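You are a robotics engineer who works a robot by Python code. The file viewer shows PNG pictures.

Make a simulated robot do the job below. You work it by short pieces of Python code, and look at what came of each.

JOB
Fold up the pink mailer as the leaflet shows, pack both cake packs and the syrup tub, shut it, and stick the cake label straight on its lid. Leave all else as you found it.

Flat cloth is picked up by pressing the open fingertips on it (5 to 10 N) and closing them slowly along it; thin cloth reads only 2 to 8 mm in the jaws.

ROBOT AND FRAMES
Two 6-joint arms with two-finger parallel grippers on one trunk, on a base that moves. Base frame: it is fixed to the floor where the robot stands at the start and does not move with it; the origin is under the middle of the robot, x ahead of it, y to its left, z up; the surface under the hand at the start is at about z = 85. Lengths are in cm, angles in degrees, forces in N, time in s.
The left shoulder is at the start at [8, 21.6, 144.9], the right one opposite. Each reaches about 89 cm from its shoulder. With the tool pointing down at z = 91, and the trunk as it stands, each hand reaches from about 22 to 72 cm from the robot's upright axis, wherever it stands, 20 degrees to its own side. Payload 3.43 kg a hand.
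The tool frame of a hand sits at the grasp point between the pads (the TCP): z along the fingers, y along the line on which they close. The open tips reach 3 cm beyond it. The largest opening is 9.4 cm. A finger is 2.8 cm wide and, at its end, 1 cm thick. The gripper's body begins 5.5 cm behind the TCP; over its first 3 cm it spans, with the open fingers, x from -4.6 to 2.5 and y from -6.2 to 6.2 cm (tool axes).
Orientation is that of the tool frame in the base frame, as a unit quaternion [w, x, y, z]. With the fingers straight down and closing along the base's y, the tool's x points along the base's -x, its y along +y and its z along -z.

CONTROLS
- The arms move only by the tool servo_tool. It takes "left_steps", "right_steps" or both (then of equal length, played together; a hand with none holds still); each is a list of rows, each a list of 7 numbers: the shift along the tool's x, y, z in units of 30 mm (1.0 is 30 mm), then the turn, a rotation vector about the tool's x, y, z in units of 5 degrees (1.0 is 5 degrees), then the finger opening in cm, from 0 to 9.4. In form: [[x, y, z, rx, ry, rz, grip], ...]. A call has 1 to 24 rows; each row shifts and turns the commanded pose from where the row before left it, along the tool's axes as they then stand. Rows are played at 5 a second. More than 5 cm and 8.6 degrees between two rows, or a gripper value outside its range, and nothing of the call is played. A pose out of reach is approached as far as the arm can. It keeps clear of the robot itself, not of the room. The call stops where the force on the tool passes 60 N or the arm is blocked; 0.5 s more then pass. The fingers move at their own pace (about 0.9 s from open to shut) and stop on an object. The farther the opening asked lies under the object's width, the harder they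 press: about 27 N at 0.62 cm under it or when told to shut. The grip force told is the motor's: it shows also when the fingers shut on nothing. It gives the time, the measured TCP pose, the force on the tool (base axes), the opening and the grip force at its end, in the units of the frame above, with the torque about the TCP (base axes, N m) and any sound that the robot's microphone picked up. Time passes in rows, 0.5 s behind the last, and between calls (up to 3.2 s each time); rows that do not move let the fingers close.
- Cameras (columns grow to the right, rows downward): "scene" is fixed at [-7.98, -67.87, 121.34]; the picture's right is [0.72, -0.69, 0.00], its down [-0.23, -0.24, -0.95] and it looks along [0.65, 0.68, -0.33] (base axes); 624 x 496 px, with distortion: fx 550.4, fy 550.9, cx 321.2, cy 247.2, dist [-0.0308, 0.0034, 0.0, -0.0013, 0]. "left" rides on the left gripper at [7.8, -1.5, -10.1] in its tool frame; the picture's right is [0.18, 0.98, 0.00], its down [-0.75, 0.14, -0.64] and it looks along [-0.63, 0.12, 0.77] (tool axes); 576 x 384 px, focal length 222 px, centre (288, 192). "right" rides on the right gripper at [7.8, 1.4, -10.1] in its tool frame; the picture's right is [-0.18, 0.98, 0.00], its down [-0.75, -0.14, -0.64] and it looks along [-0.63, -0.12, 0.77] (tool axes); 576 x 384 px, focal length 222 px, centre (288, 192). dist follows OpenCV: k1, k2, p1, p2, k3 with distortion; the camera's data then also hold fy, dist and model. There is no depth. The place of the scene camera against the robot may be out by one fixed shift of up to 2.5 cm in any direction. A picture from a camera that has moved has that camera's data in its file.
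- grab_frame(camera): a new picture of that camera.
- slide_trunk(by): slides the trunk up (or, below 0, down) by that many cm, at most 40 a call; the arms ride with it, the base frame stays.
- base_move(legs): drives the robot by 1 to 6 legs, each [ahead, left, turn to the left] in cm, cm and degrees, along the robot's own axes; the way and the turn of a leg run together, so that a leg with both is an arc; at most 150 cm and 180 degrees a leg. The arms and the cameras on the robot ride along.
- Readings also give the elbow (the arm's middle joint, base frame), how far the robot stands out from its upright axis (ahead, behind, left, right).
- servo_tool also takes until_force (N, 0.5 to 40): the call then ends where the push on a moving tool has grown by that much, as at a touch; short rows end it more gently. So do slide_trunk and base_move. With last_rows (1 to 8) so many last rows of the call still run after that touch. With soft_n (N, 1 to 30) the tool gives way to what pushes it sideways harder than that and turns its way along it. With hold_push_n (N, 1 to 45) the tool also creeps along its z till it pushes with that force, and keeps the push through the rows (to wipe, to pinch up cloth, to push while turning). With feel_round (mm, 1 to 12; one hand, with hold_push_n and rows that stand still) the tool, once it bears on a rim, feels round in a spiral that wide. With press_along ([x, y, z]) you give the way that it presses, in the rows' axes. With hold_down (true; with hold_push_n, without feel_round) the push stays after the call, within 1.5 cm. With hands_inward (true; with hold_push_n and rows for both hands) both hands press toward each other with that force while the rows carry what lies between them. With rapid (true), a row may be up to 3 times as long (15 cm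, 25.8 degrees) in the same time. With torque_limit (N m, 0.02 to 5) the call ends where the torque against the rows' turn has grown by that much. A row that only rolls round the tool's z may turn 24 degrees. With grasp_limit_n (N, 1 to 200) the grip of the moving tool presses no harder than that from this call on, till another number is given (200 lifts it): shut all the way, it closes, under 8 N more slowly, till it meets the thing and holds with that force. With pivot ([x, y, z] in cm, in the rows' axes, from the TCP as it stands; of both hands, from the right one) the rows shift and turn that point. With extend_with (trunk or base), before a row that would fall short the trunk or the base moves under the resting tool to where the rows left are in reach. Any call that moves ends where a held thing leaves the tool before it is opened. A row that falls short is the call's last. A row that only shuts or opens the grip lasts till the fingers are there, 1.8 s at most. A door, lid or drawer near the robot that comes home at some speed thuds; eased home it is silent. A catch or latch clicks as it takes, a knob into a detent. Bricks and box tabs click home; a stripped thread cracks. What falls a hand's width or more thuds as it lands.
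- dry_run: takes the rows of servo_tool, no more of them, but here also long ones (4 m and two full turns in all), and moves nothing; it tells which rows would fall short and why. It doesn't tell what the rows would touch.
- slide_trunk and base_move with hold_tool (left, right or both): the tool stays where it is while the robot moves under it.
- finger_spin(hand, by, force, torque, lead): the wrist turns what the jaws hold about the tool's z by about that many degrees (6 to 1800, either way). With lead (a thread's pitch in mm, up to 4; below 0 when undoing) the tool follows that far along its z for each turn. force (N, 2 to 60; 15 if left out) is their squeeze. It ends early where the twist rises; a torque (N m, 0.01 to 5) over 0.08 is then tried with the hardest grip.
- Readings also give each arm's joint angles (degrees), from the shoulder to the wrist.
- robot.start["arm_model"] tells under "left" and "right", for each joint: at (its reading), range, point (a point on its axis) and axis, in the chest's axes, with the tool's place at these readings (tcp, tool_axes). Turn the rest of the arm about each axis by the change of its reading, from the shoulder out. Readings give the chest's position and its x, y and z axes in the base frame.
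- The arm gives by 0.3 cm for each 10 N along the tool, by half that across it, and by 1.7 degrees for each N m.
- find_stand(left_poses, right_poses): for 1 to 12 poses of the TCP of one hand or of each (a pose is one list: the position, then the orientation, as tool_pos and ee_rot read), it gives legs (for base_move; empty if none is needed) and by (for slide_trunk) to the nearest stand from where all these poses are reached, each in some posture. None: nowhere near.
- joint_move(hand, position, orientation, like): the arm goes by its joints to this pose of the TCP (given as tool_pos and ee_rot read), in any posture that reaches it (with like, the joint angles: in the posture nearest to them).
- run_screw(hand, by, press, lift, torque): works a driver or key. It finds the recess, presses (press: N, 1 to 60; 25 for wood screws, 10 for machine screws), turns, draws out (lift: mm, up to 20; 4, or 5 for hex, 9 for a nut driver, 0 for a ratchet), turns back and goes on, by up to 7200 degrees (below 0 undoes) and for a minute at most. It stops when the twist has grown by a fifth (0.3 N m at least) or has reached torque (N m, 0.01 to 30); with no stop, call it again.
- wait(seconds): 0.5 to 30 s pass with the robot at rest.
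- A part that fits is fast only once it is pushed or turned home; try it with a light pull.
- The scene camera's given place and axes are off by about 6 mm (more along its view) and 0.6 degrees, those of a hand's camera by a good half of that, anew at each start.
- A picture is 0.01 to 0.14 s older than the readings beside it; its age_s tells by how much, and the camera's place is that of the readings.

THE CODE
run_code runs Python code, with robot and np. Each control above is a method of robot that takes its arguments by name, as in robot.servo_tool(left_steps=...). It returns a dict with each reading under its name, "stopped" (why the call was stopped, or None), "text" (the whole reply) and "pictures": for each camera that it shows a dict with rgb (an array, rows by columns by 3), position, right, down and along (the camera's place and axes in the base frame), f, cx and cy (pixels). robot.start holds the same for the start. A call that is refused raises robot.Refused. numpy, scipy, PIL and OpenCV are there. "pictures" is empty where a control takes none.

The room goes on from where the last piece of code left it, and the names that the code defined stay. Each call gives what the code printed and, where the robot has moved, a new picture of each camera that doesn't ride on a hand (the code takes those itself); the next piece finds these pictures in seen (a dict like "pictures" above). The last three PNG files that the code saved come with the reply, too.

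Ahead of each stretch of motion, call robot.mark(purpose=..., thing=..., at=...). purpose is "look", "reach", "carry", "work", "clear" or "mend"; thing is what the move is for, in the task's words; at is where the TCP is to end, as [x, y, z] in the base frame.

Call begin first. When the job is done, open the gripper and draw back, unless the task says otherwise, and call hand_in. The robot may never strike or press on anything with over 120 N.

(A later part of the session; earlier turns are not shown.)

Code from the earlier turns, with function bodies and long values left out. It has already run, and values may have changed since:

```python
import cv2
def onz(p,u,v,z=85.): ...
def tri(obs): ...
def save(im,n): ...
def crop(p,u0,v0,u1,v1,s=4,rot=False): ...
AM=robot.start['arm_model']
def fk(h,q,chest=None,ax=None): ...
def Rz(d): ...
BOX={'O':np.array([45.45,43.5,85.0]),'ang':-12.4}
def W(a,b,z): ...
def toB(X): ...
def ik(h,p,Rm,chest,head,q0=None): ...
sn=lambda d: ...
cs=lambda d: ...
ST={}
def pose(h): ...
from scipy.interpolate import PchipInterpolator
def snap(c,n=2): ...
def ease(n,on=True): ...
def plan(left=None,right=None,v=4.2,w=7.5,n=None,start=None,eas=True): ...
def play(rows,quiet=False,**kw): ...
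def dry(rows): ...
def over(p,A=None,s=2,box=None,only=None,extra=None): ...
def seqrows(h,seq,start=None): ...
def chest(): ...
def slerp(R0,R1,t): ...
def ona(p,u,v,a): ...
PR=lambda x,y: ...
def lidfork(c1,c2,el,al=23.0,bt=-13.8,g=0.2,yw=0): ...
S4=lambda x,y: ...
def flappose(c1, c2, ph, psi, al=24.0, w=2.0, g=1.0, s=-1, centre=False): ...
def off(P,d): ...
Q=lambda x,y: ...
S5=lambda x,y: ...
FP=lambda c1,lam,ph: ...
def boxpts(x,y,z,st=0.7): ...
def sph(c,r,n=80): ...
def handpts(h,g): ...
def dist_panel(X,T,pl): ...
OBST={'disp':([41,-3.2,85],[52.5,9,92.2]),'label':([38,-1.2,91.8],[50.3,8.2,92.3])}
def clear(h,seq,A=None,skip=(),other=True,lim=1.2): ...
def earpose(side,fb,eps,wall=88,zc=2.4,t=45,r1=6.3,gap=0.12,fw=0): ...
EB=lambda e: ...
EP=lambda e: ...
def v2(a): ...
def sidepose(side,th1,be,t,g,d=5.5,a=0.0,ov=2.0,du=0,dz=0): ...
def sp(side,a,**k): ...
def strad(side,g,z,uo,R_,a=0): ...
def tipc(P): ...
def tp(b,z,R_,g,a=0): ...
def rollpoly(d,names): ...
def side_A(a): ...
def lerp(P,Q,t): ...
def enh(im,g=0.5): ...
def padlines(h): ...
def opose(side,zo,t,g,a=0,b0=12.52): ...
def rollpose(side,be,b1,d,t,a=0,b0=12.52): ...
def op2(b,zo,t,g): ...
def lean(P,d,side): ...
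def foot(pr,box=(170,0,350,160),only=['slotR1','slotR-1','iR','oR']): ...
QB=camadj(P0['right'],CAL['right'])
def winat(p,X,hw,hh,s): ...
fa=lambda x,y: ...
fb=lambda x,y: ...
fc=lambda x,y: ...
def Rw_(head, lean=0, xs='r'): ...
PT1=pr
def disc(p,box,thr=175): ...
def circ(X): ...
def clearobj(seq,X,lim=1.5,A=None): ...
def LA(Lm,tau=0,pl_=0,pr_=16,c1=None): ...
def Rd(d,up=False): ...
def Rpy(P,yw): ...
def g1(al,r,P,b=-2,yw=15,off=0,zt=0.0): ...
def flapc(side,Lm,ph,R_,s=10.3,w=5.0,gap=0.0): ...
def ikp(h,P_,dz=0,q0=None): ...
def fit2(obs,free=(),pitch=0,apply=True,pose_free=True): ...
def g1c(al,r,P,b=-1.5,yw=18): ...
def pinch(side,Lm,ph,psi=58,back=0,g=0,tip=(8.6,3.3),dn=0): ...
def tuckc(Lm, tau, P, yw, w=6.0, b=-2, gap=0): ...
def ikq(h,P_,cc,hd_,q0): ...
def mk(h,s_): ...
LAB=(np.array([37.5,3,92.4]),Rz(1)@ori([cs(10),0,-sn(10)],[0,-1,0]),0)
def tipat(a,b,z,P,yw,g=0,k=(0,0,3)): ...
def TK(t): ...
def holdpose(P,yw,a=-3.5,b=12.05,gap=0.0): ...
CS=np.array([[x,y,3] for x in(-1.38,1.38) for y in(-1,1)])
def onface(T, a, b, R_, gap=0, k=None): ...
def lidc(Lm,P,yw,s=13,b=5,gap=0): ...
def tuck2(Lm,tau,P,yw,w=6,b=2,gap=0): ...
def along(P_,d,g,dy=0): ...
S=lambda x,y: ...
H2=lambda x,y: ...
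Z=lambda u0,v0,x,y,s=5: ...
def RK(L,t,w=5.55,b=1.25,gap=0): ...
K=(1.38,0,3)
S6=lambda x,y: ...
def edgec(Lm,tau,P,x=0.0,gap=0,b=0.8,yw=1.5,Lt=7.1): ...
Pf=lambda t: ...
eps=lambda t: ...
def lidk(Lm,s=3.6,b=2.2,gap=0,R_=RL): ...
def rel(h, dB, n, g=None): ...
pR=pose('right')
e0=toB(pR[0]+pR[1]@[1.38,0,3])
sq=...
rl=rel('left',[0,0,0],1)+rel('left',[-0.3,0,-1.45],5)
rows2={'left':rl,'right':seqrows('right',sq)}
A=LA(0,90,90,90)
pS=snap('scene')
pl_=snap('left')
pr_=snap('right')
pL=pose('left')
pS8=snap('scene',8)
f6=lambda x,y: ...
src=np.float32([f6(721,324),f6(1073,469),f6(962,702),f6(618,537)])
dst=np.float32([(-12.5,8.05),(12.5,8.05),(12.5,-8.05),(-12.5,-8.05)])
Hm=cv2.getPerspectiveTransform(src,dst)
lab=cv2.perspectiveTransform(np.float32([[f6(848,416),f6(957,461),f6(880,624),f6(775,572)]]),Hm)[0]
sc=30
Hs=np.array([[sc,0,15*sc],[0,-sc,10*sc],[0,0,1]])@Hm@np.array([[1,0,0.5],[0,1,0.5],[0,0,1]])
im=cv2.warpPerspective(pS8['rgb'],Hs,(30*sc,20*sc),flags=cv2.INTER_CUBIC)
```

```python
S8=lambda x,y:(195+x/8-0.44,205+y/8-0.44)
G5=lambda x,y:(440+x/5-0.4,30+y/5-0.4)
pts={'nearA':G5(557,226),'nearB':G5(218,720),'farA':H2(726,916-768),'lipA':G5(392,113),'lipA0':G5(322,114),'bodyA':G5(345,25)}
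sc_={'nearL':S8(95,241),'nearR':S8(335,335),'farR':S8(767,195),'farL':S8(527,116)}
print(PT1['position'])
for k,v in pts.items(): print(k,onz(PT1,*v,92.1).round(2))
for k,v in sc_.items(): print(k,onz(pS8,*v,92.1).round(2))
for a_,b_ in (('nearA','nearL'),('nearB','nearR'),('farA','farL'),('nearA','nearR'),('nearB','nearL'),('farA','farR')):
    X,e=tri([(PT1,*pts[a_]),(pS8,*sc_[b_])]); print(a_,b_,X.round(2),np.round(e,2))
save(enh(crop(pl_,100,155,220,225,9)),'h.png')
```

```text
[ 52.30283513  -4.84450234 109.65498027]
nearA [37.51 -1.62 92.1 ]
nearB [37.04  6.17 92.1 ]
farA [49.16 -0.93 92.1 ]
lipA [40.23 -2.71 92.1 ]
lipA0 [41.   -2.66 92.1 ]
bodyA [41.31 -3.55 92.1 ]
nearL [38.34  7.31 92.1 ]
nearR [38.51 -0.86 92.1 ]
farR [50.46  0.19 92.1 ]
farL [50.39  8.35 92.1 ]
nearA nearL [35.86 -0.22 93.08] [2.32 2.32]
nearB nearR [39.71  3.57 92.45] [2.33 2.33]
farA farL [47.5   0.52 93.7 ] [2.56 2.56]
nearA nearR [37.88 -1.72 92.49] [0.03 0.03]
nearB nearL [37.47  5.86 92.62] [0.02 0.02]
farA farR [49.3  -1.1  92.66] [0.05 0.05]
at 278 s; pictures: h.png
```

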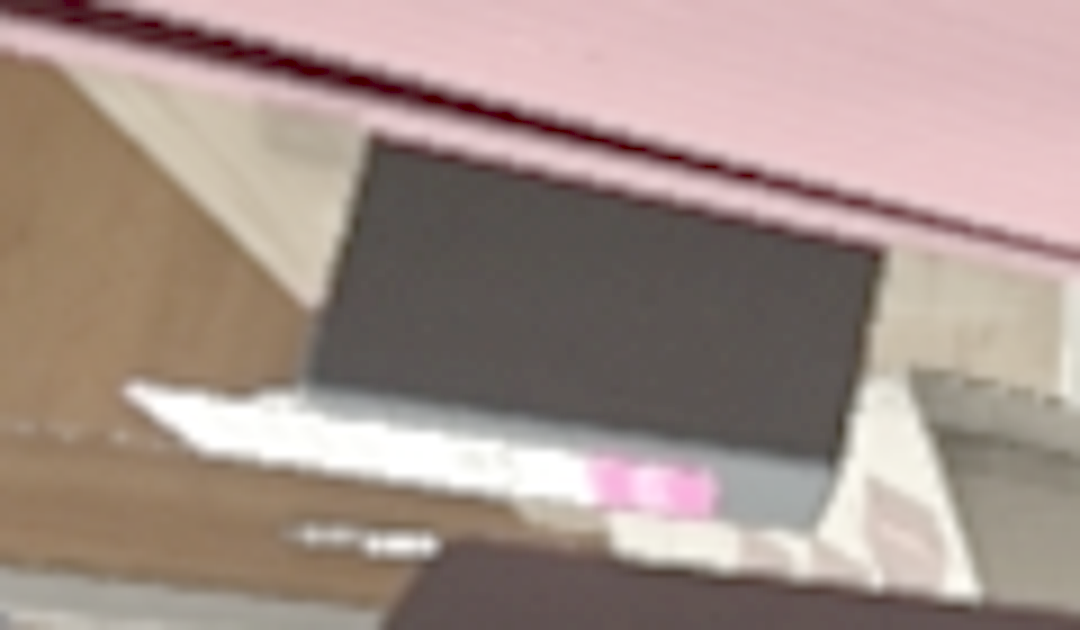

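```python
c,hd=chest(); print(c,hd, ST['right_joint angles'])
LNR,LNL,LFR=np.array([37.88,-1.72,92.55]),np.array([37.47,5.86,92.55]),np.array([49.3,-1.1,92.55])
LHD=np.degrees(np.arctan2(*(LFR-LNR)[[1,0]])); LN=(LNR+LNL)/2; print(LHD,LN)
def Rflat(head,P,side):
    # world heading, pitch down, jaws one above the other; side=+1: camera to the left
    z=np.array([cs(P)*cs(head),cs(P)*sn(head),-sn(P)]); x=side*np.array([-sn(head),cs(head),0]); return np.c_[x,np.cross(z,x),z]
pR=pose('right')
for side in (1,-1):
    G=(LN+(2.3-3)*np.array([cs(LHD),sn(LHD),0]),Rflat(LHD,0,side),0)
    PRE=(G[0]-[6,0.3,0],G[1],2.5)
    rows,seq=plan(right=[(np.array([32.5,30,97.5]),slerp(pR[1],G[1],0.3),0.0),PRE,G])
    q=None; out=[]
    for s in seq['right']:
        q=ikp('right',s,q0=None if q is None else q.astype(float))[0]; out.append(q)
    print(side,len(out)); print(np.array(out)[::3]); print(out[-1])
    Rp=Rflat(BOX['ang'],9,side); PLc=(W(-6.4,-2.05,10.0),Rp,0)
    print('place',ikp('right',PLc,q0=out[-1].astype(float)))
    dry(rows)
```

```text
[-18.49  41.63 135.55] 6.909675803255896 [-39.4, -4.4, 0.0, 102.6, -71.7, -50.9, 72.0]
3.1075782293946297 [37.675  2.07  92.55 ]
1 15
[[-37  -7   0 106 -71 -48  75]
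 [-17 -22   0 117 -61 -26  88]
 [ 19 -25   0 116  68 -15 -20]
 [ 48 -17   0 104  89 -44 -21]
 [ 54 -11   0  96  95 -51  -7]]
[ 47  -5   0  90  96 -43  -8]
place (array([-30,   2,   0,  92, 109,  41, -17]), np.float64(0.0), array([ -4.,  24., 100.]))
DRY 15 right hand would fall short: row 8, 9, 10, 11, 12, 13 (row 8: the arm would meet the robot's body; short by 3.8 cm and 6.0 degrees; another posture of the arm reaches the last pose; with extend_with the robot looks for a place from which the rows are in reach)
-1 15
[[ -37   -7    0  105  -72  -49   68]
 [ -20  -21    0  116  -71  -30   45]
 [  15  -26    0  115 -108    7   60]
 [  46  -18    0  104  -87   40   15]
 [  54  -11    0   96  -85   51   -7]]
[ 47  -5   0  90 -84  43  -8]
place (array([-30,   2,   0,  92, -71, -41, -17]), np.float64(0.0), array([ -4.,  24., 100.]))
DRY 15 right hand would fall short: row 7, 8, 9, 10, 11, 12 (row 7: the arm can't take that pose from this posture; short by 2.8 cm and 5.0 degrees; another posture of the arm reaches the last pose; with extend_with the robot looks for a place from which the rows are in reach)
at 278 s; pictures: scene
```

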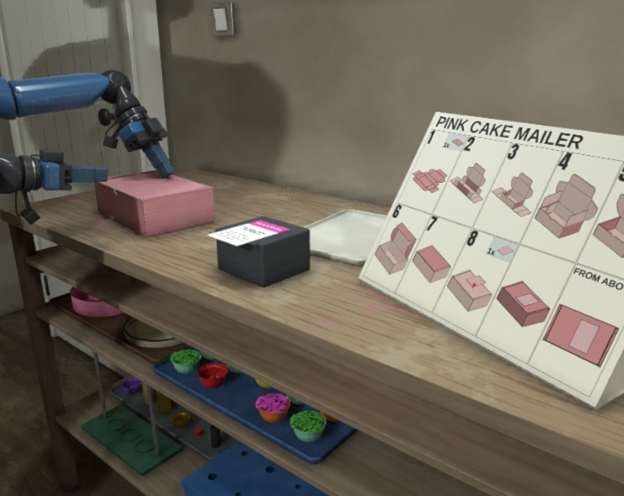

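```python
print(AM['right']['range'])
def FK(h,q):
    c_,hd_=chest(); t,Rr,P_=fk(h,q); Rc=Rz(hd_); return Rc@t+c_,Rc@Rr
def ikf(h,P_,q0):
    c_,hd_=chest(); return ik(h,P_[0],P_[1],c_,hd_,np.array(q0,float))[0]
def jseq(h,qs,gs,n,ts=None):
    qs=np.array(qs,float); ts=np.linspace(0,1,len(qs)) if ts is None else np.array(ts,float)
    f=PchipInterpolator(ts,qs); out=[]; Q=[]
    for t in ease(n,True):
        q=f(t); p,Rm=FK(h,q); out.append((p,Rm,float(np.interp(t,ts,gs)))); Q.append(q)
    return out,np.array(Q)
pR=pose('right'); q0=ikf('right',pR,ST['right_joint angles']); print(q0.round(1))
uL=np.array([cs(LHD),sn(LHD),0]); RG=Rflat(LHD,0,-1)
G=(LN+(2.3-3)*uL,RG,0); PRE=(G[0]-4.6*uL,RG,2.6)
qP=ikf('right',PRE,[47,-5,0,90,-84,43,-8]); print(qP.round(1))
qm=np.array([6,-9,0,101,-78,0,0]); 
for q2,q4,q7 in ((-9,101,0),(-13,106,0),(-15,108,0)):
    qm=np.array([6,q2,0,q4,-78,-1,(q0[6]+qP[6])/2])
    sq,Q=jseq('right',[q0,qm,qP],[0,1.3,2.6],16)
    print(q2,q4); print(np.array([np.r_[s[0]+s[1]@[0,0,3],s[1][:,2]] for s in sq]).round(1)[::2])
    clear('right',sq,A=LA(0,90,90,90),lim=3.5)
    try: dry({'right':seqrows('right',sq)})
    except AssertionError as e: print(e)
```

```text
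[[-107.0, 107.0], [-66.0, 124.0], [0.0, 0.0], [2.0, 147.0], [-164.0, 164.0], [-115.0, 115.0], [-172.0, 172.0]]
[-39.2  -4.2   0.  102.4 -71.9 -50.6  72.1]
[ 52.8 -10.1   0.   94.6 -85.3  49.2  -7.2]
-9 101
[[39.3 42.7 96.7  1.  -0.  -0.1]
 [42.7 36.7 97.1  1.  -0.  -0.1]
 [44.6 30.5 97.2  1.  -0.  -0. ]
 [45.4 24.2 97.3  1.  -0.   0. ]
 [44.9 18.  97.3  1.   0.   0. ]
 [43.2 12.2 96.3  1.   0.   0. ]
 [40.1  6.8 94.7  1.   0.   0. ]
 [36.3  2.7 92.9  1.   0.1  0. ]]
CLEAR right {('fing', 'f'): (2.26, 3), ('fing', 'l'): (2.16, 3), ('fing', 't'): (2.18, 3), ('cam', 'table'): (2.12, 4), ('fing', 'lfR'): (2.5, 3), ('fing', 'feR'): (2.57, 4), ('fing', 'oR'): (2.28, 4), ('fing', 'iR'): (2.62, 4), ('body', 'f'): (3.25, 5), ('body', 'feR'): (3.31, 5), ('body', 'oR'): (3.38, 5), ('fing', 'disp'): (0.82, 12), ('fing', 'label'): (0.0, 12), ('body', 'table'): (1.65, 15)}
DRY 16 every row is in reach
-13 106
[[39.  42.4 96.9  1.  -0.  -0.1]
 [41.3 35.9 97.5  1.  -0.  -0.1]
 [42.4 29.7 97.7  1.  -0.  -0. ]
 [42.8 23.9 98.2  1.  -0.   0. ]
 [42.6 18.3 98.8  1.   0.   0.1]
 [41.4 12.8 97.7  1.   0.   0.1]
 [39.   7.5 95.4  1.   0.   0. ]
 [36.1  2.9 93.   1.   0.1  0. ]]
CLEAR right {('fing', 'f'): (2.74, 1), ('fing', 'l'): (2.71, 1), ('fing', 't'): (2.71, 1), ('cam', 'table'): (2.5, 3), ('fing', 'feR'): (3.21, 3), ('fing', 'lfR'): (2.81, 3), ('fing', 'oR'): (3.07, 3), ('fing', 'iR'): (2.93, 3), ('fing', 'disp'): (2.02, 12), ('fing', 'label'): (0.41, 13), ('body', 'table'): (1.65, 15)}
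DRY 16 every row is in reach
-15 108
[[38.9 42.3 96.9  1.  -0.  -0.1]
 [40.7 35.6 97.6  1.  -0.  -0.1]
 [41.4 29.4 97.9  1.  -0.  -0. ]
 [41.6 23.8 98.3  1.  -0.   0. ]
 [41.4 18.4 99.   1.   0.   0.1]
 [40.4 13.1 97.8  1.   0.   0.1]
 [38.5  7.8 95.4  1.   0.   0. ]
 [36.   3.  93.   1.   0.1  0. ]]
CLEAR right {('fing', 'f'): (2.78, 1), ('fing', 'l'): (2.82, 1), ('fing', 't'): (2.82, 1), ('cam', 'table'): (2.6, 3), ('fing', 'feR'): (3.23, 3), ('fing', 'lfR'): (2.96, 3), ('fing', 'oR'): (3.08, 3), ('fing', 'iR'): (3.02, 3), ('fing', 'disp'): (2.55, 12), ('fing', 'label'): (0.7, 13), ('body', 'table'): (1.65, 15)}
DRY 16 every row is in reach
at 278 s; pictures: scene
```

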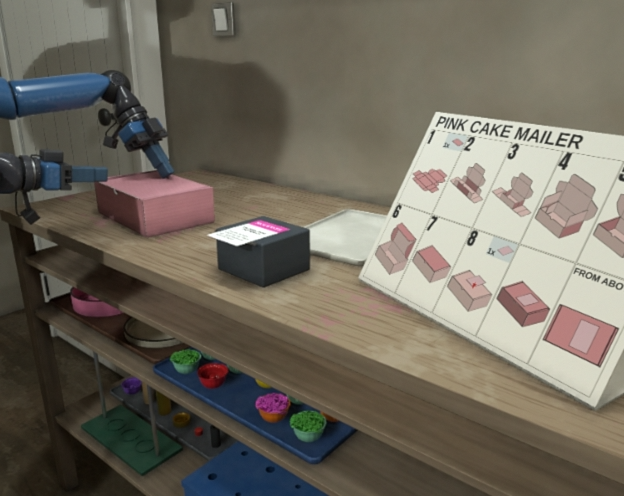

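```python
qm=np.array([6,-16,0,108.5,-78,-1,28])
Rw=slerp(RG,FK('right',qm)[1],0.25)
q3=ikf('right',(np.array([32.7,8.5,95.2]),Rw),qP); print(q3.round(1))
sq,Q=jseq('right',[q0,qm,q3,qP],[0,1.0,2.6,2.6],15,ts=[0,0.46,0.82,1])
# blend the model offset in so the path starts at the measured pose
off=pR[0]-FK('right',q0)[0]; print(off.round(2))
gs=[0,0,0,0,0.6,1.2,1.9,2.6]+[2.6]*10
sq=[(s[0],s[1],gs[i]) for i,s in enumerate(sq)]; sq[-1]=PRE
print(np.array([np.r_[s[0]+s[1]@[0,0,3],s[1][:,2]] for s in sq]).round(1)); print(Q.round().astype(int))
OBST['label']=([37.4,-1.8,92.4],[49.4,6.6,92.7]); OBST['disp']=([40.2,-3.6,85],[53,8.6,92.5])
clear('right',sq,A=LA(0,90,90,90),lim=3.0)
rows={'right':seqrows('right',sq)}; d=dry(rows)
```

```text
[ 40.8 -17.3   0.  105.  -85.6  36.5   5.1]
[-0.  0.  0.]
[[39.1 42.  96.8  1.  -0.  -0.1]
 [40.3 38.  97.2  1.  -0.  -0.1]
 [41.1 34.1 97.5  1.  -0.  -0.1]
 [41.3 30.5 97.7  1.  -0.  -0. ]
 [41.3 27.1 97.9  1.  -0.   0. ]
 [41.1 23.9 98.2  1.  -0.   0. ]
 [40.9 20.9 98.4  1.   0.   0. ]
 [40.3 17.9 98.4  1.   0.   0.1]
 [39.4 15.  97.9  1.   0.   0.1]
 [38.2 12.3 97.   1.   0.   0. ]
 [36.8 10.  96.   1.   0.   0. ]
 [35.4  8.1 95.   1.   0.   0. ]
 [35.1  5.6 93.8  1.   0.   0. ]
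 [35.3  3.2 93.   1.   0.1  0. ]
 [35.4  1.9 92.6  1.   0.1 -0. ]]
[[-35  -6   0 103 -72 -46  68]
 [-28  -8   0 105 -73 -38  60]
 [-21 -11   0 106 -74 -30  52]
 [-14 -13   0 107 -75 -23  45]
 [ -7 -14   0 108 -76 -15  39]
 [  1 -15   0 108 -77  -7  32]
 [  8 -16   0 108 -78   1  27]
 [ 15 -17   0 108 -80   9  22]
 [ 22 -17   0 108 -82  17  17]
 [ 30 -17   0 107 -84  25  13]
 [ 36 -17   0 106 -85  32   8]
 [ 42 -17   0 105 -86  38   4]
 [ 47 -15   0 101 -86  44  -1]
 [ 51 -12   0  97 -85  47  -5]
 [ 53 -10   0  95 -85  49  -7]]
CLEAR right {('fing', 'f'): (2.61, 1), ('fing', 'l'): (2.57, 1), ('fing', 't'): (2.57, 1), ('cam', 'table'): (2.59, 2), ('fing', 'lfR'): (2.92, 2), ('fing', 'label'): (2.01, 11), ('body', 'table'): (1.65, 14)}
Traceback (most recent call last):
  File "code172", line 12, in <module>
    rows={'right':seqrows('right',sq)}; d=dry(rows)
                  ~~~~~~~^^^^^^^^^^^^
  File "code16", line 3, in seqrows
    p,Rm=start or pose(h); rows=torows(p,Rm,[(np.array(a[0]),a[1],a[2] if len(a)>2 else GRIP[h]) for a in seq]); assert okrows(rows),'row too long'; return rows
                                                                                                                        ~~~~~~^^^^^^
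AssertionError: row too long
at 278 s; pictures: none, as the robot has not moved
```

```python
for n in (16,17,18,19):
    sq,Q=jseq('right',[q0,qm,q3,qP],[0,1.0,2.6,2.6],n,ts=[0,0.5,0.83,1])
    sq=[(s[0],s[1],gs[min(i,9)]) for i,s in enumerate(sq)]; sq[-1]=PRE
    try: rows={'right':seqrows('right',sq)}; break
    except AssertionError: pass
clear('right',sq,A=LA(0,90,90,90),lim=2.5); d=dry(rows)
if 'every row' in d['text']:
    robot.mark(purpose='reach',thing='cake label',at=list(map(float,G[0])))
    r=play(rows)
    pS=snap('scene'); pr_=snap('right',3); pl_=snap('left')
    LQ=np.array([LNR,LFR,LFR+LNL-LNR,LNL])
    save(over(pS,None,5,box=(110,190,330,310),only=['x'],extra=[LQ]),'s.png')
    save(np.vstack([enh(crop(pr_,0,0,576,300,2)),over(pr_,None,2,box=(0,0,576,300),only=['x'],extra=[LQ])]),'h.png')
```

```text
CLEAR right {('fing', 'label'): (2.03, 12), ('body', 'table'): (1.65, 15)}
DRY 16 right hand would fall short: row 12, 13, 14 (row 12: the arm would meet the robot's body; short by 2.4 cm and 4.0 degrees; another posture of the arm reaches the last pose; with extend_with the robot looks for a place from which the rows are in reach)
at 278 s; pictures: scene
```

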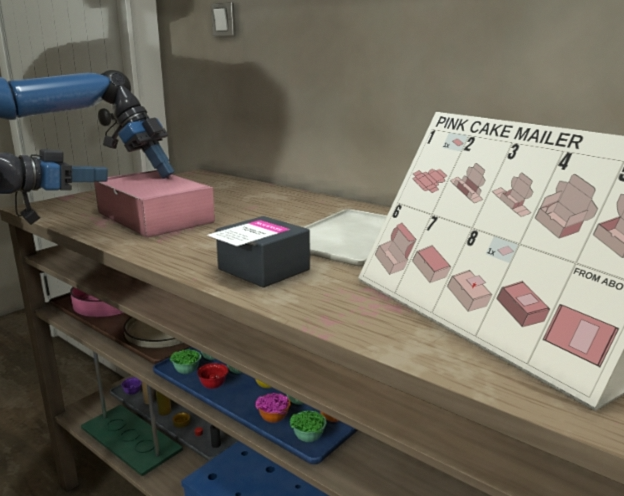

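```python
qm=np.array([8,-15,0,108,-78,1,28.])
q3=np.array([45,-12,0,99.5,-83,52,1.])
for n in (16,17,18,19,20):
    sq,Q=jseq('right',[q0,qm,q3,qP],[0,1.0,2.6,2.6],n,ts=[0,0.47,0.8,1])
    sq=[(s[0],s[1],gs[min(i,9)]) for i,s in enumerate(sq)]; sq[-1]=PRE
    try: rows={'right':seqrows('right',sq)}; break
    except AssertionError: pass
print(np.array([np.r_[s[0]+s[1]@[0,0,3],s[1][:,2]] for s in sq]).round(1))
clear('right',sq,A=LA(0,90,90,90),lim=2.5); d=dry(rows)
```

```text
[[38.8 42.2 96.8  1.  -0.  -0.1]
 [39.8 38.6 97.1  1.  -0.1 -0.1]
 [40.5 35.2 97.3  1.  -0.1 -0.1]
 [41.1 32.1 97.5  1.  -0.1 -0.1]
 [41.4 29.1 97.7  1.  -0.1 -0. ]
 [41.6 26.4 97.9  1.  -0.  -0. ]
 [41.6 23.9 98.2  1.  -0.   0. ]
 [41.6 21.4 98.7  1.  -0.   0. ]
 [41.5 19.1 99.2  1.   0.   0.1]
 [41.  17.2 99.2  1.   0.1  0.1]
 [40.  15.5 98.7  1.   0.2  0.1]
 [38.6 13.7 97.9  1.   0.2  0.1]
 [37.2 11.7 96.8  1.   0.3  0.1]
 [36.5  9.2 95.8  1.   0.2  0.1]
 [36.   6.6 94.8  1.   0.2  0. ]
 [35.6  4.3 93.8  1.   0.1  0. ]
 [35.4  2.7 93.   1.   0.1  0. ]
 [35.4  1.9 92.6  1.   0.1 -0. ]]
CLEAR right {('fing', 'label'): (1.05, 14), ('body', 'table'): (1.65, 17)}
DRY 18 every row is in reach
at 278 s; pictures: scene
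```

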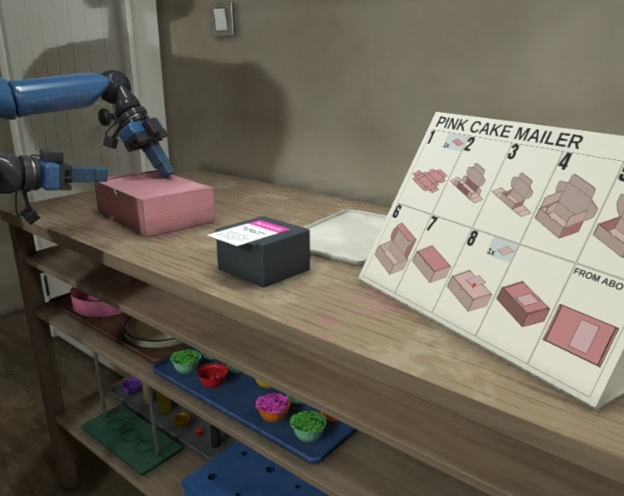

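```python
sh=np.interp(np.arange(len(sq)),[10,13,15,17],[0,0.45,0.45,0.1])
sq2=[(s[0]-[sh[i],0,0],s[1],s[2]) for i,s in enumerate(sq)]
rows={'right':seqrows('right',sq2)}; clear('right',sq2,A=LA(0,90,90,90),lim=2.5); d=dry(rows)
if 'every row' in d['text']:
    robot.mark(purpose='reach',thing='cake label',at=list(map(float,G[0])))
    r=play(rows)
    pS=snap('scene'); pr_=snap('right',3); pl_=snap('left')
    LQ=np.array([LNR,LFR,LFR+LNL-LNR,LNL])
    save(over(pS,None,5,box=(110,190,330,310),only=['x'],extra=[LQ]),'s.png')
    save(np.vstack([enh(crop(pr_,0,0,576,300,2)),over(pr_,None,2,box=(0,0,576,300),only=['x'],extra=[LQ])]),'h.png')
```

```text
CLEAR right {('fing', 'label'): (1.5, 14), ('body', 'table'): (1.65, 17)}
DRY 18 every row is in reach
t 281.6 stopped: None
  left W [52.71 47.56 96.32] B [ 4.2   3.02 11.32] z [ 0.237 -0.518 -0.822] x [-0.304  0.764 -0.569] F(B) [ 4.3  0.9 18.7] M [-0.06, -0.16, 0.03] w 0.0 g 19.6 q [-12  48   0  46  31 -78 -66]
  right W [32.25  1.7  92.49] B [-14.81 -43.46   7.49] z [0.996 0.086 0.007] x [ 0.086 -0.996  0.001] F(B) [-0.8  0.1  0.6] M [0.01, -0.02, 0.02] w 2.63 g 0.0 q [ 53 -10   0  95 -85  50  -8]
  > right joints allow a turn about the tool's z of: [180.0, -160.0]
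  > stops so far: 1, the hardest at 61 N
at 282 s; pictures: scene, s.png, h.png
```

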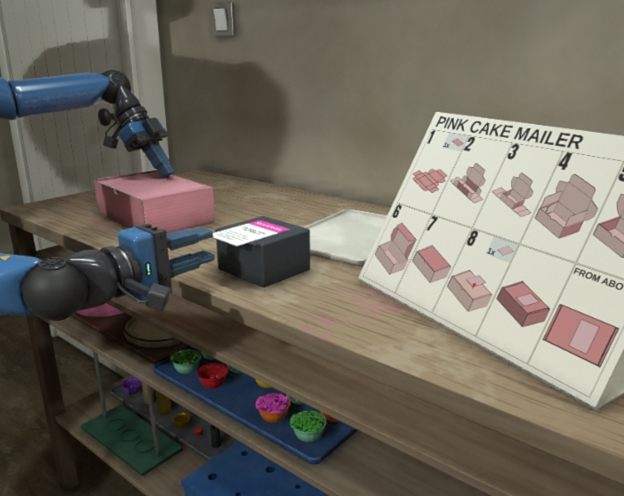

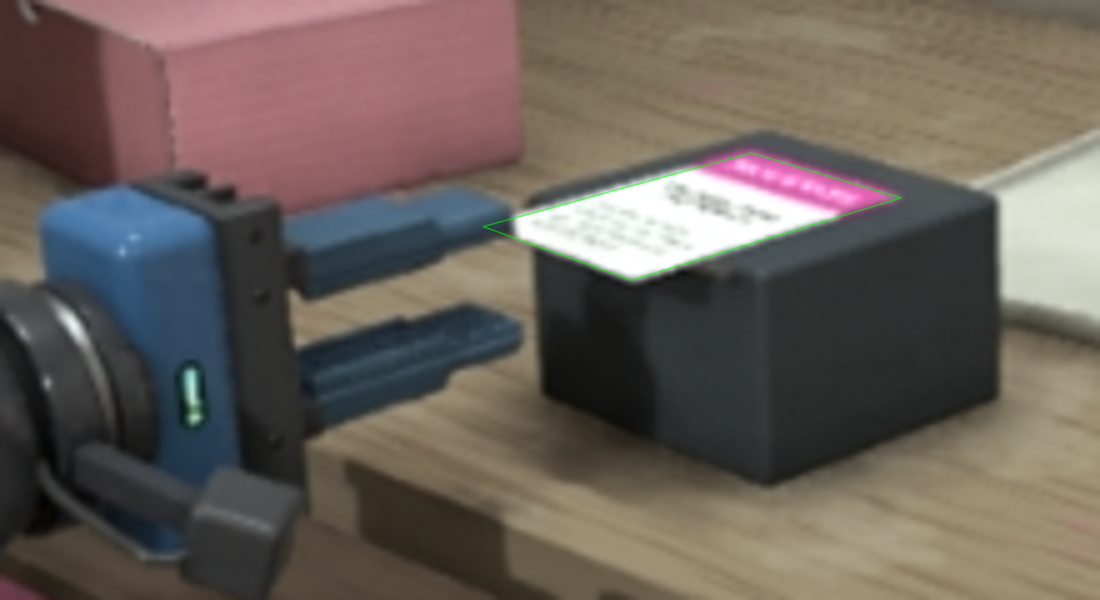

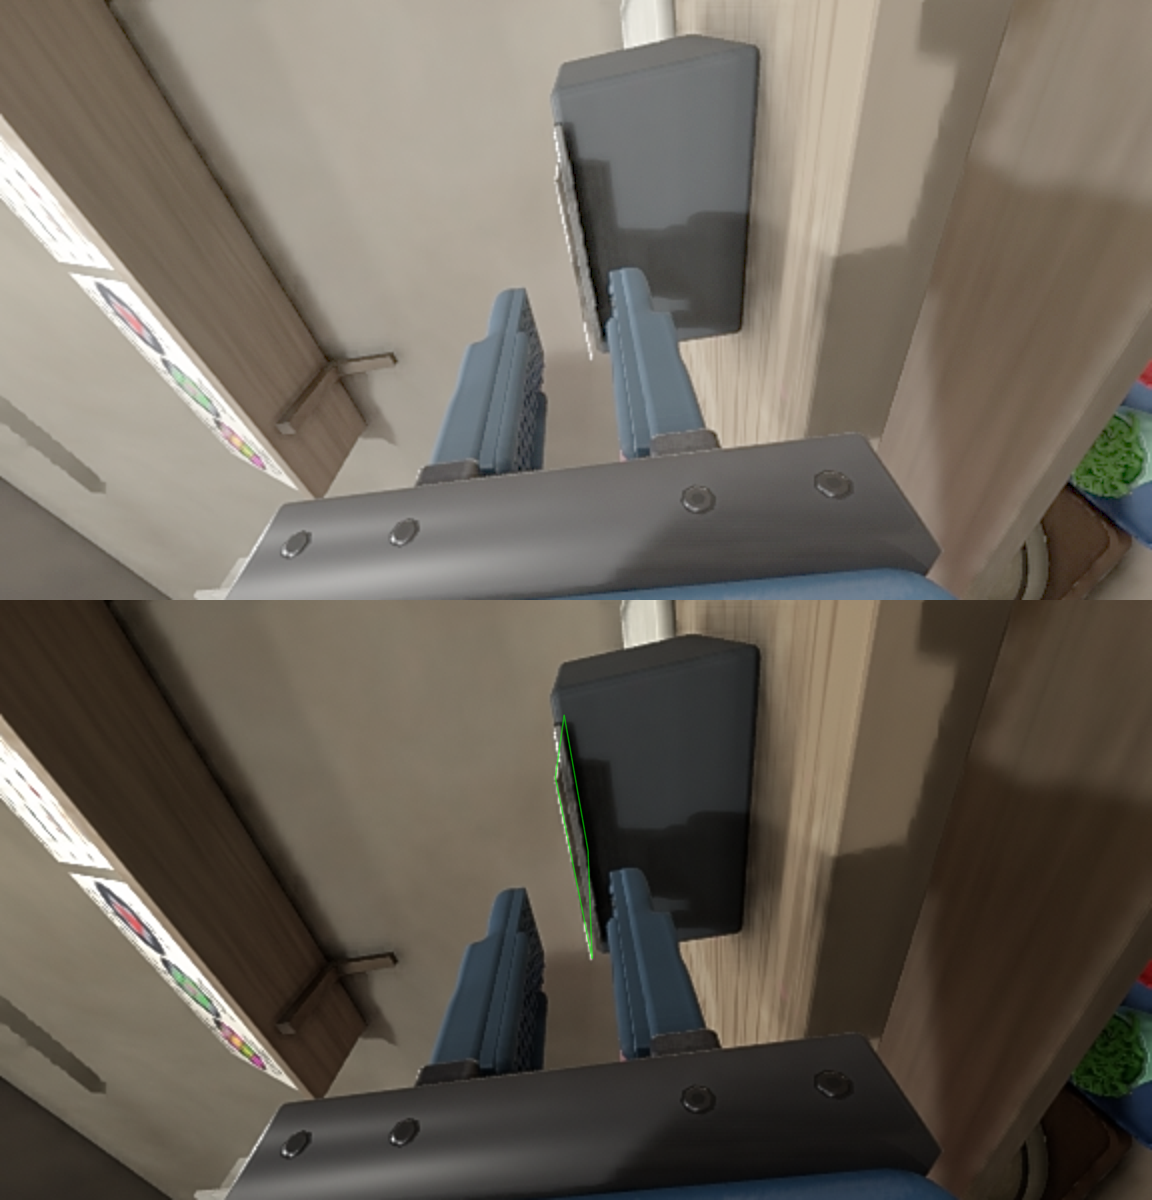

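```python
lipR=onz(PT1,*G5(392,113),92.45); print('lip',lipR, (lipR-LN)@uL)
vL=np.array([-uL[1],uL[0],0])
lipQ=np.array([lipR,lipR+9.8*vL,lipR+9.8*vL+0.8*uL,lipR+0.8*uL])
save(np.hstack([enh(crop(pr_,250,40,330,195,6)),over(pr_,None,6,box=(250,40,330,195),only=['x'],extra=[LQ,lipQ])]),'h.png')
```

```text
lip [40.46606603 -2.75436683 92.45      ] 2.525428605418611
at 282 s; pictures: h.png
```

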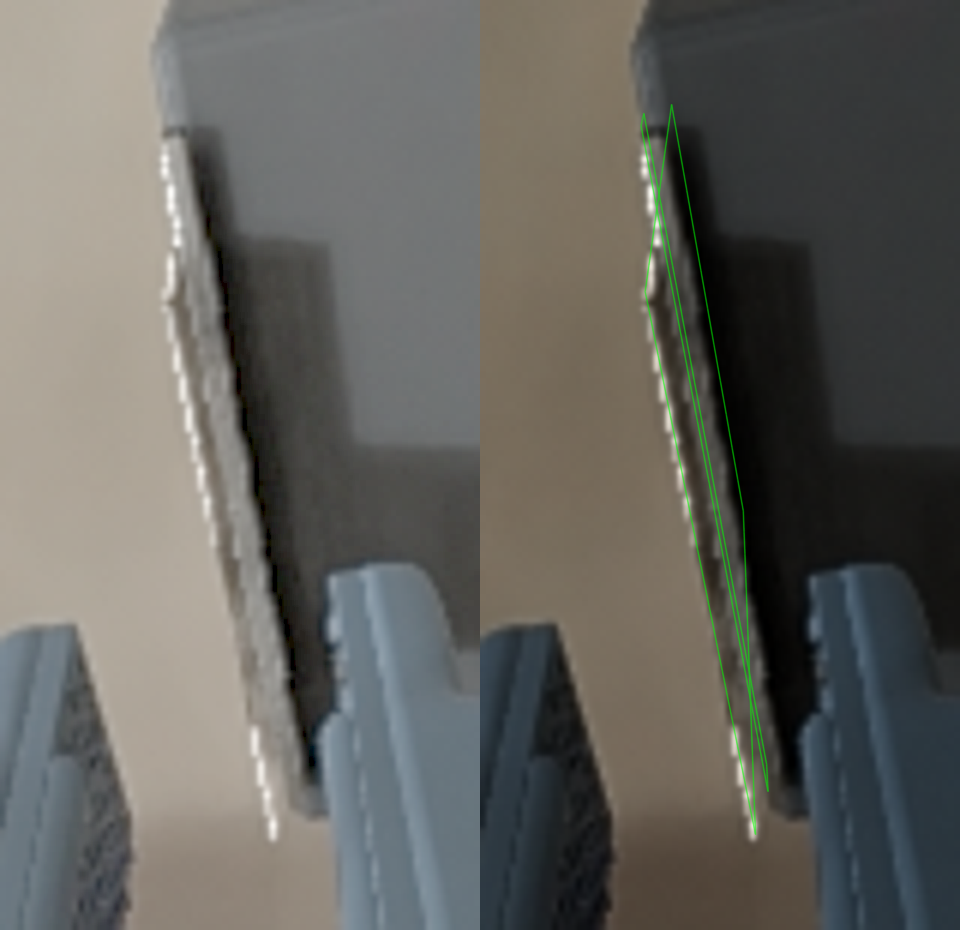

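```python
G=(LN+(2.1-3)*uL+[0,0,0.0],RG,0)
pR=pose('right'); dv=G[0]-pR[0]
sq=[(pR[0]+dv*f,RG,g) for f,g in ((0.35,2.6),(0.75,2.0),(1,1.4),(1,0),(1,0))]
rows={'right':seqrows('right',sq)}; d=dry(rows)
r=play(rows)
pS=snap('scene'); pr_=snap('right',3)
save(over(pS,None,6,box=(150,190,330,310),only=['x'],extra=[LQ]),'s.png')
save(np.hstack([enh(crop(pr_,230,10,350,200,5)),over(pr_,None,5,box=(230,10,350,200),only=['x'],extra=[LQ,lipQ])]),'h.png')
```

```text
DRY 5 every row is in reach
t 283.4 stopped: None
  left W [52.71 47.56 96.32] B [ 4.2   3.02 11.32] z [ 0.237 -0.518 -0.822] x [-0.304  0.764 -0.569] F(B) [ 3.3  1.7 19.3] M [-0.11, -0.23, 0.05] w 0.0 g 19.9 q [-12  48   0  46  31 -78 -66]
  right W [36.87  2.   92.46] B [-10.2  -43.02   7.46] z [ 0.996  0.086 -0.005] x [ 0.086 -0.996 -0.003] F(B) [0.4 0.4 0. ] M [0.01, -0.05, 0.02] w 0.0 g 23.4 q [ 47  -5   0  90 -85  43  -7]
  > right joints allow a turn about the tool's z of: [180.0, -160.0]
  > stops so far: 1, the hardest at 61 N
at 283 s; pictures: scene, s.png, h.png
```

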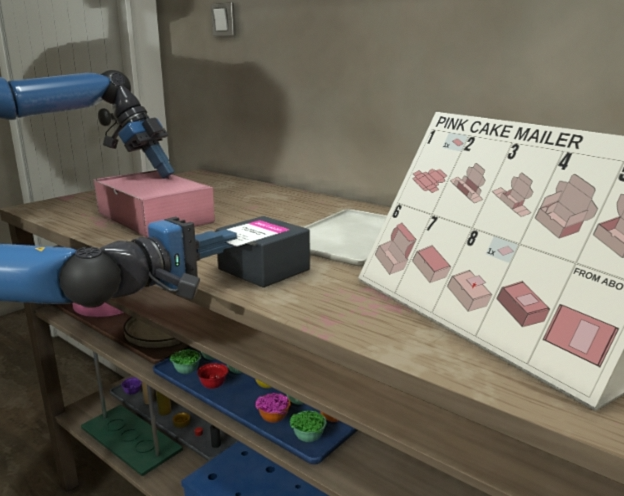

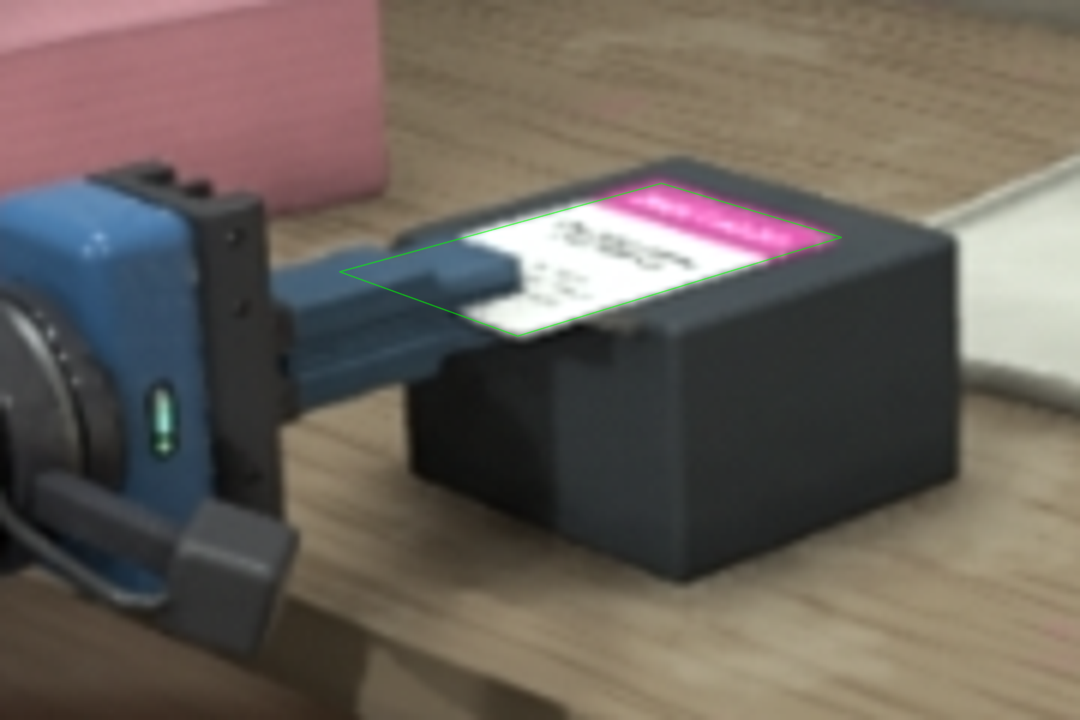

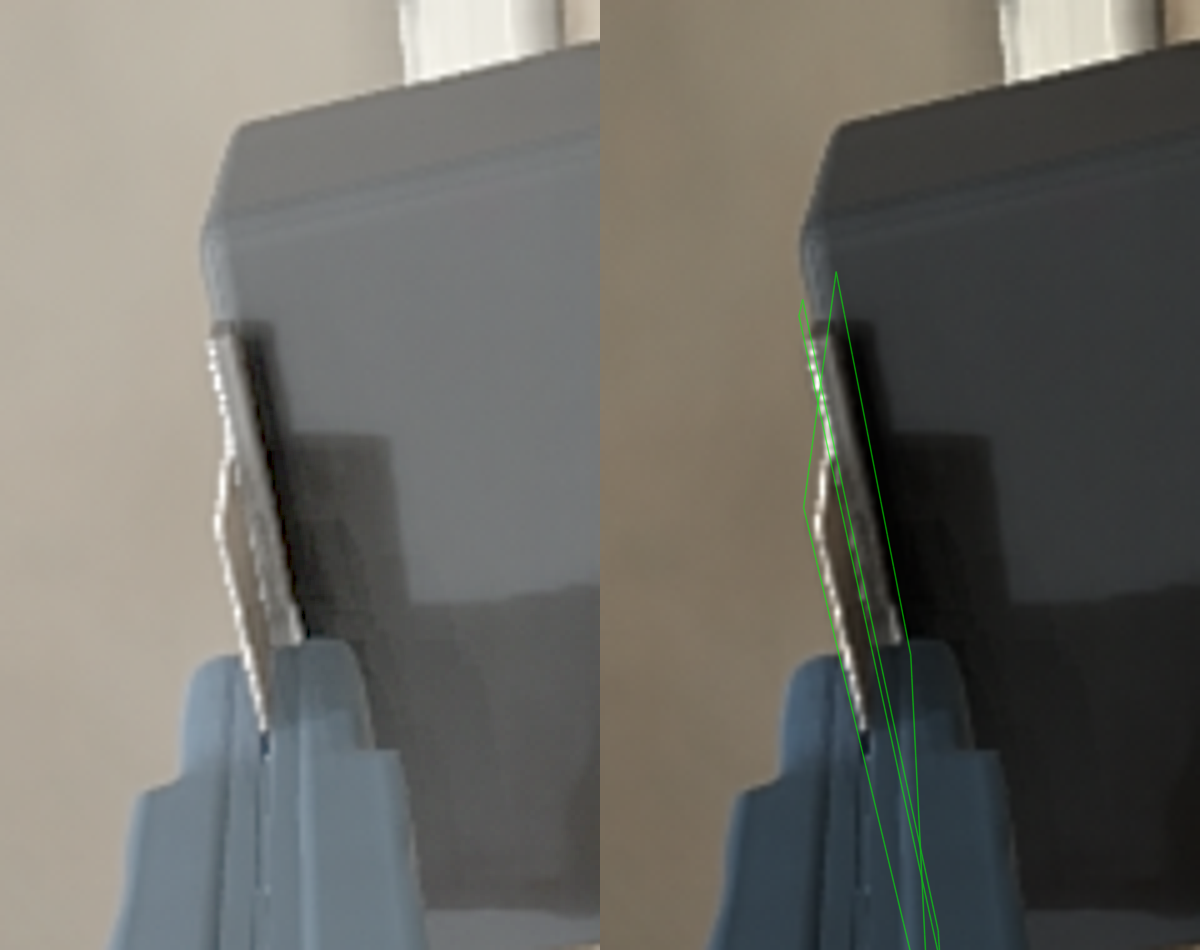

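```python
robot.mark(purpose='carry',thing='cake label',at=list(map(float,W(-6.6,-2.05,10))))
sq=[(G[0]-uL*x+[0,0,z],Rflat(LHD,P,-1),0) for x,z,P in ((0.2,0.4,0.5),(0.6,1.0,1.5),(1.1,1.8,2.5))]
r=play({'right':seqrows('right',sq)},until_force=8)
pS=snap('scene'); pr_=snap('right',3)
save(over(pS,None,6,box=(150,190,330,310),only=['x'],extra=[LQ]),'s.png')
save(enh(crop(pr_,200,10,400,200,5)),'h.png')
```

```text
t 284.8 stopped: None
  left W [52.71 47.56 96.32] B [ 4.2   3.02 11.32] z [ 0.237 -0.518 -0.822] x [-0.304  0.764 -0.569] F(B) [ 2.7  1.4 19.1] M [-0.05, -0.18, 0.03] w 0.0 g 19.6 q [-12  48   0  46  31 -78 -66]
  right W [35.49  1.99 94.63] B [-11.58 -43.07   9.63] z [ 0.996  0.081 -0.048] x [ 0.081 -0.997  0.005] F(B) [ 0.6 -0.1 -0.1] M [0.0, 0.01, -0.02] w 0.0 g 23.6 q [ 48  -8   0  98 -94  44   3]
  > right joints allow a turn about the tool's z of: [170.0, -170.0]
  > stops so far: 1, the hardest at 61 N
at 285 s; pictures: scene, s.png, h.png
```

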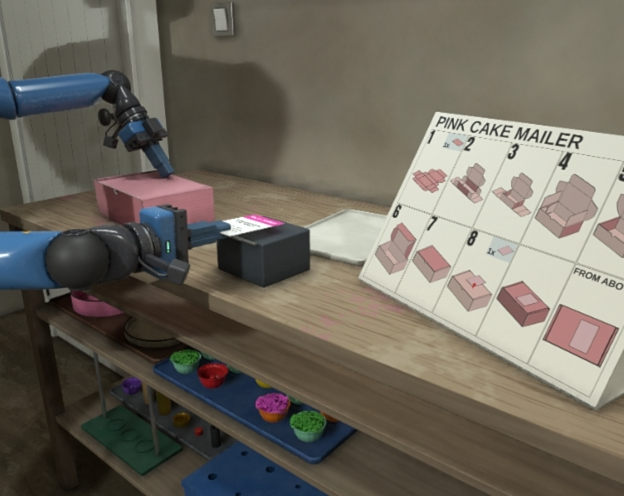

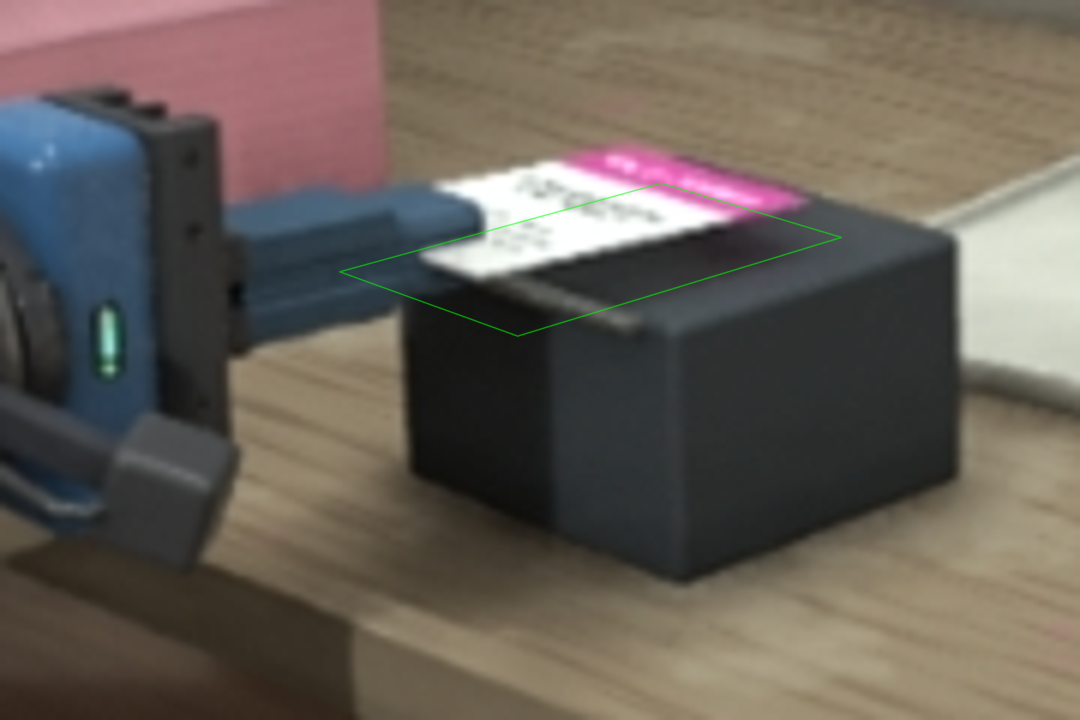

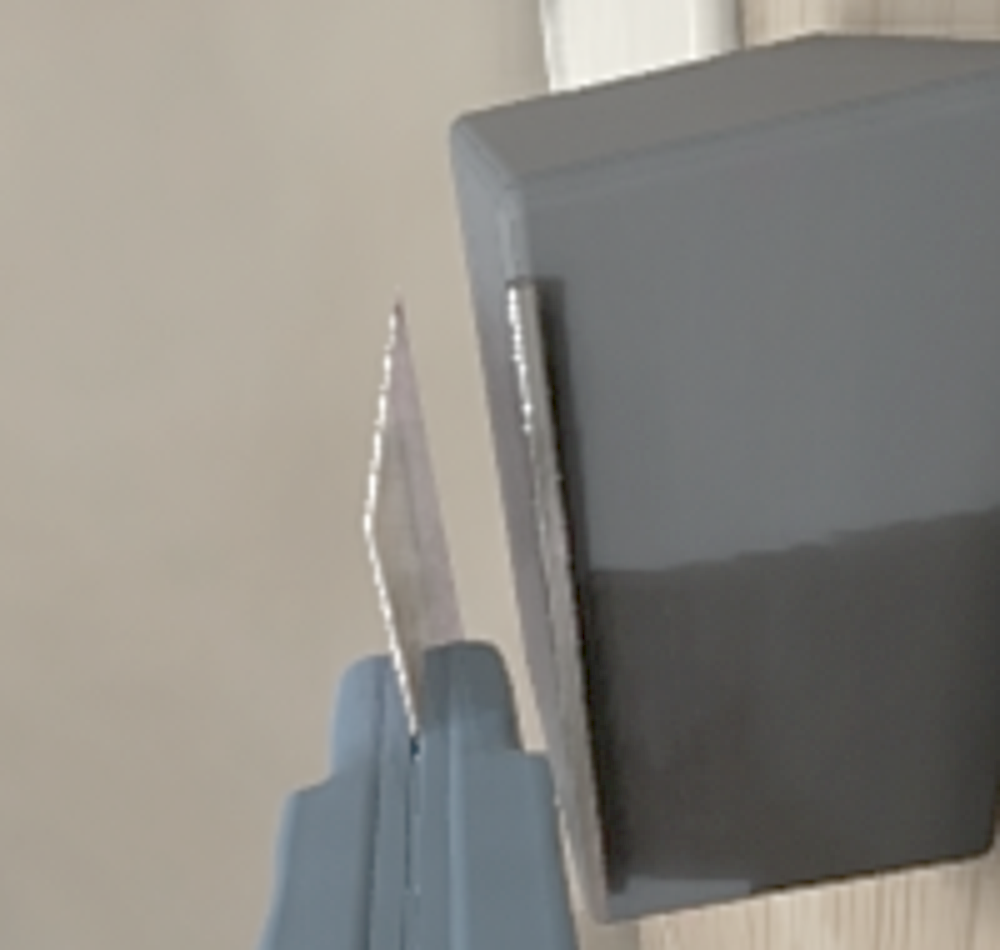

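```python
c,hd=chest(); print(c)
pL=pose('left'); e0=toB(pL[0]+pL[1]@[1.38,0,3]); print(e0)
wps=[tipat(e0[0]-0.05,e0[1]+0.1,e0[2]+1.8,56,-66,0,K),tipat(4.0,4.2,14.0,60,-50,0,K)]
rows,seq=plan(left=wps,v=2.5); d=dry(rows)
robot.mark(purpose='clear',thing='lid of the mailer',at=list(map(float,wps[-1][0])))
r=play(rows)
A=LA(0,90,90,90)
pS=snap('scene',4); pl_=snap('left',3); pr_=snap('right',3)
save(np.vstack([crop(pS,80,160,320,260,5),over(pS,A,5,box=(80,160,320,260),only=['l','f','oL','oR'])]),'s.png')
save(np.vstack([enh(crop(pl_,0,0,576,280,2)),over(pl_,A,2,box=(0,0,576,280),only=['l','f','oL','oR'])]),'h.png')
```

```text
[-18.49  41.62 135.55]
[4.49310513 2.51673237 8.06886146]
DRY 4 every row is in reach
t 286.1 stopped: None
  left W [ 52.13  49.07 101.03] B [ 3.57  4.51 16.03] z [ 0.302 -0.384 -0.873] x [-0.569  0.662 -0.488] F(B) [ 0.2  0.4 -0.2] M [-0.01, -0.01, 0.01] w 0.0 g 19.5 q [-14  45   0  64  21 -88 -42]
  right W [35.85  2.06 94.42] B [-11.23 -42.99   9.42] z [ 0.996  0.081 -0.048] x [ 0.081 -0.997  0.005] F(B) [-0.7 -0.   0. ] M [0.01, -0.01, 0.01] w 0.0 g 24.2 q [ 48  -8   0  98 -94  44   3]
  > left joints allow a turn about the tool's z of: [130.0, -210.0]
  > stops so far: 1, the hardest at 61 N
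at 286 s; pictures: scene, s.png, h.png
```

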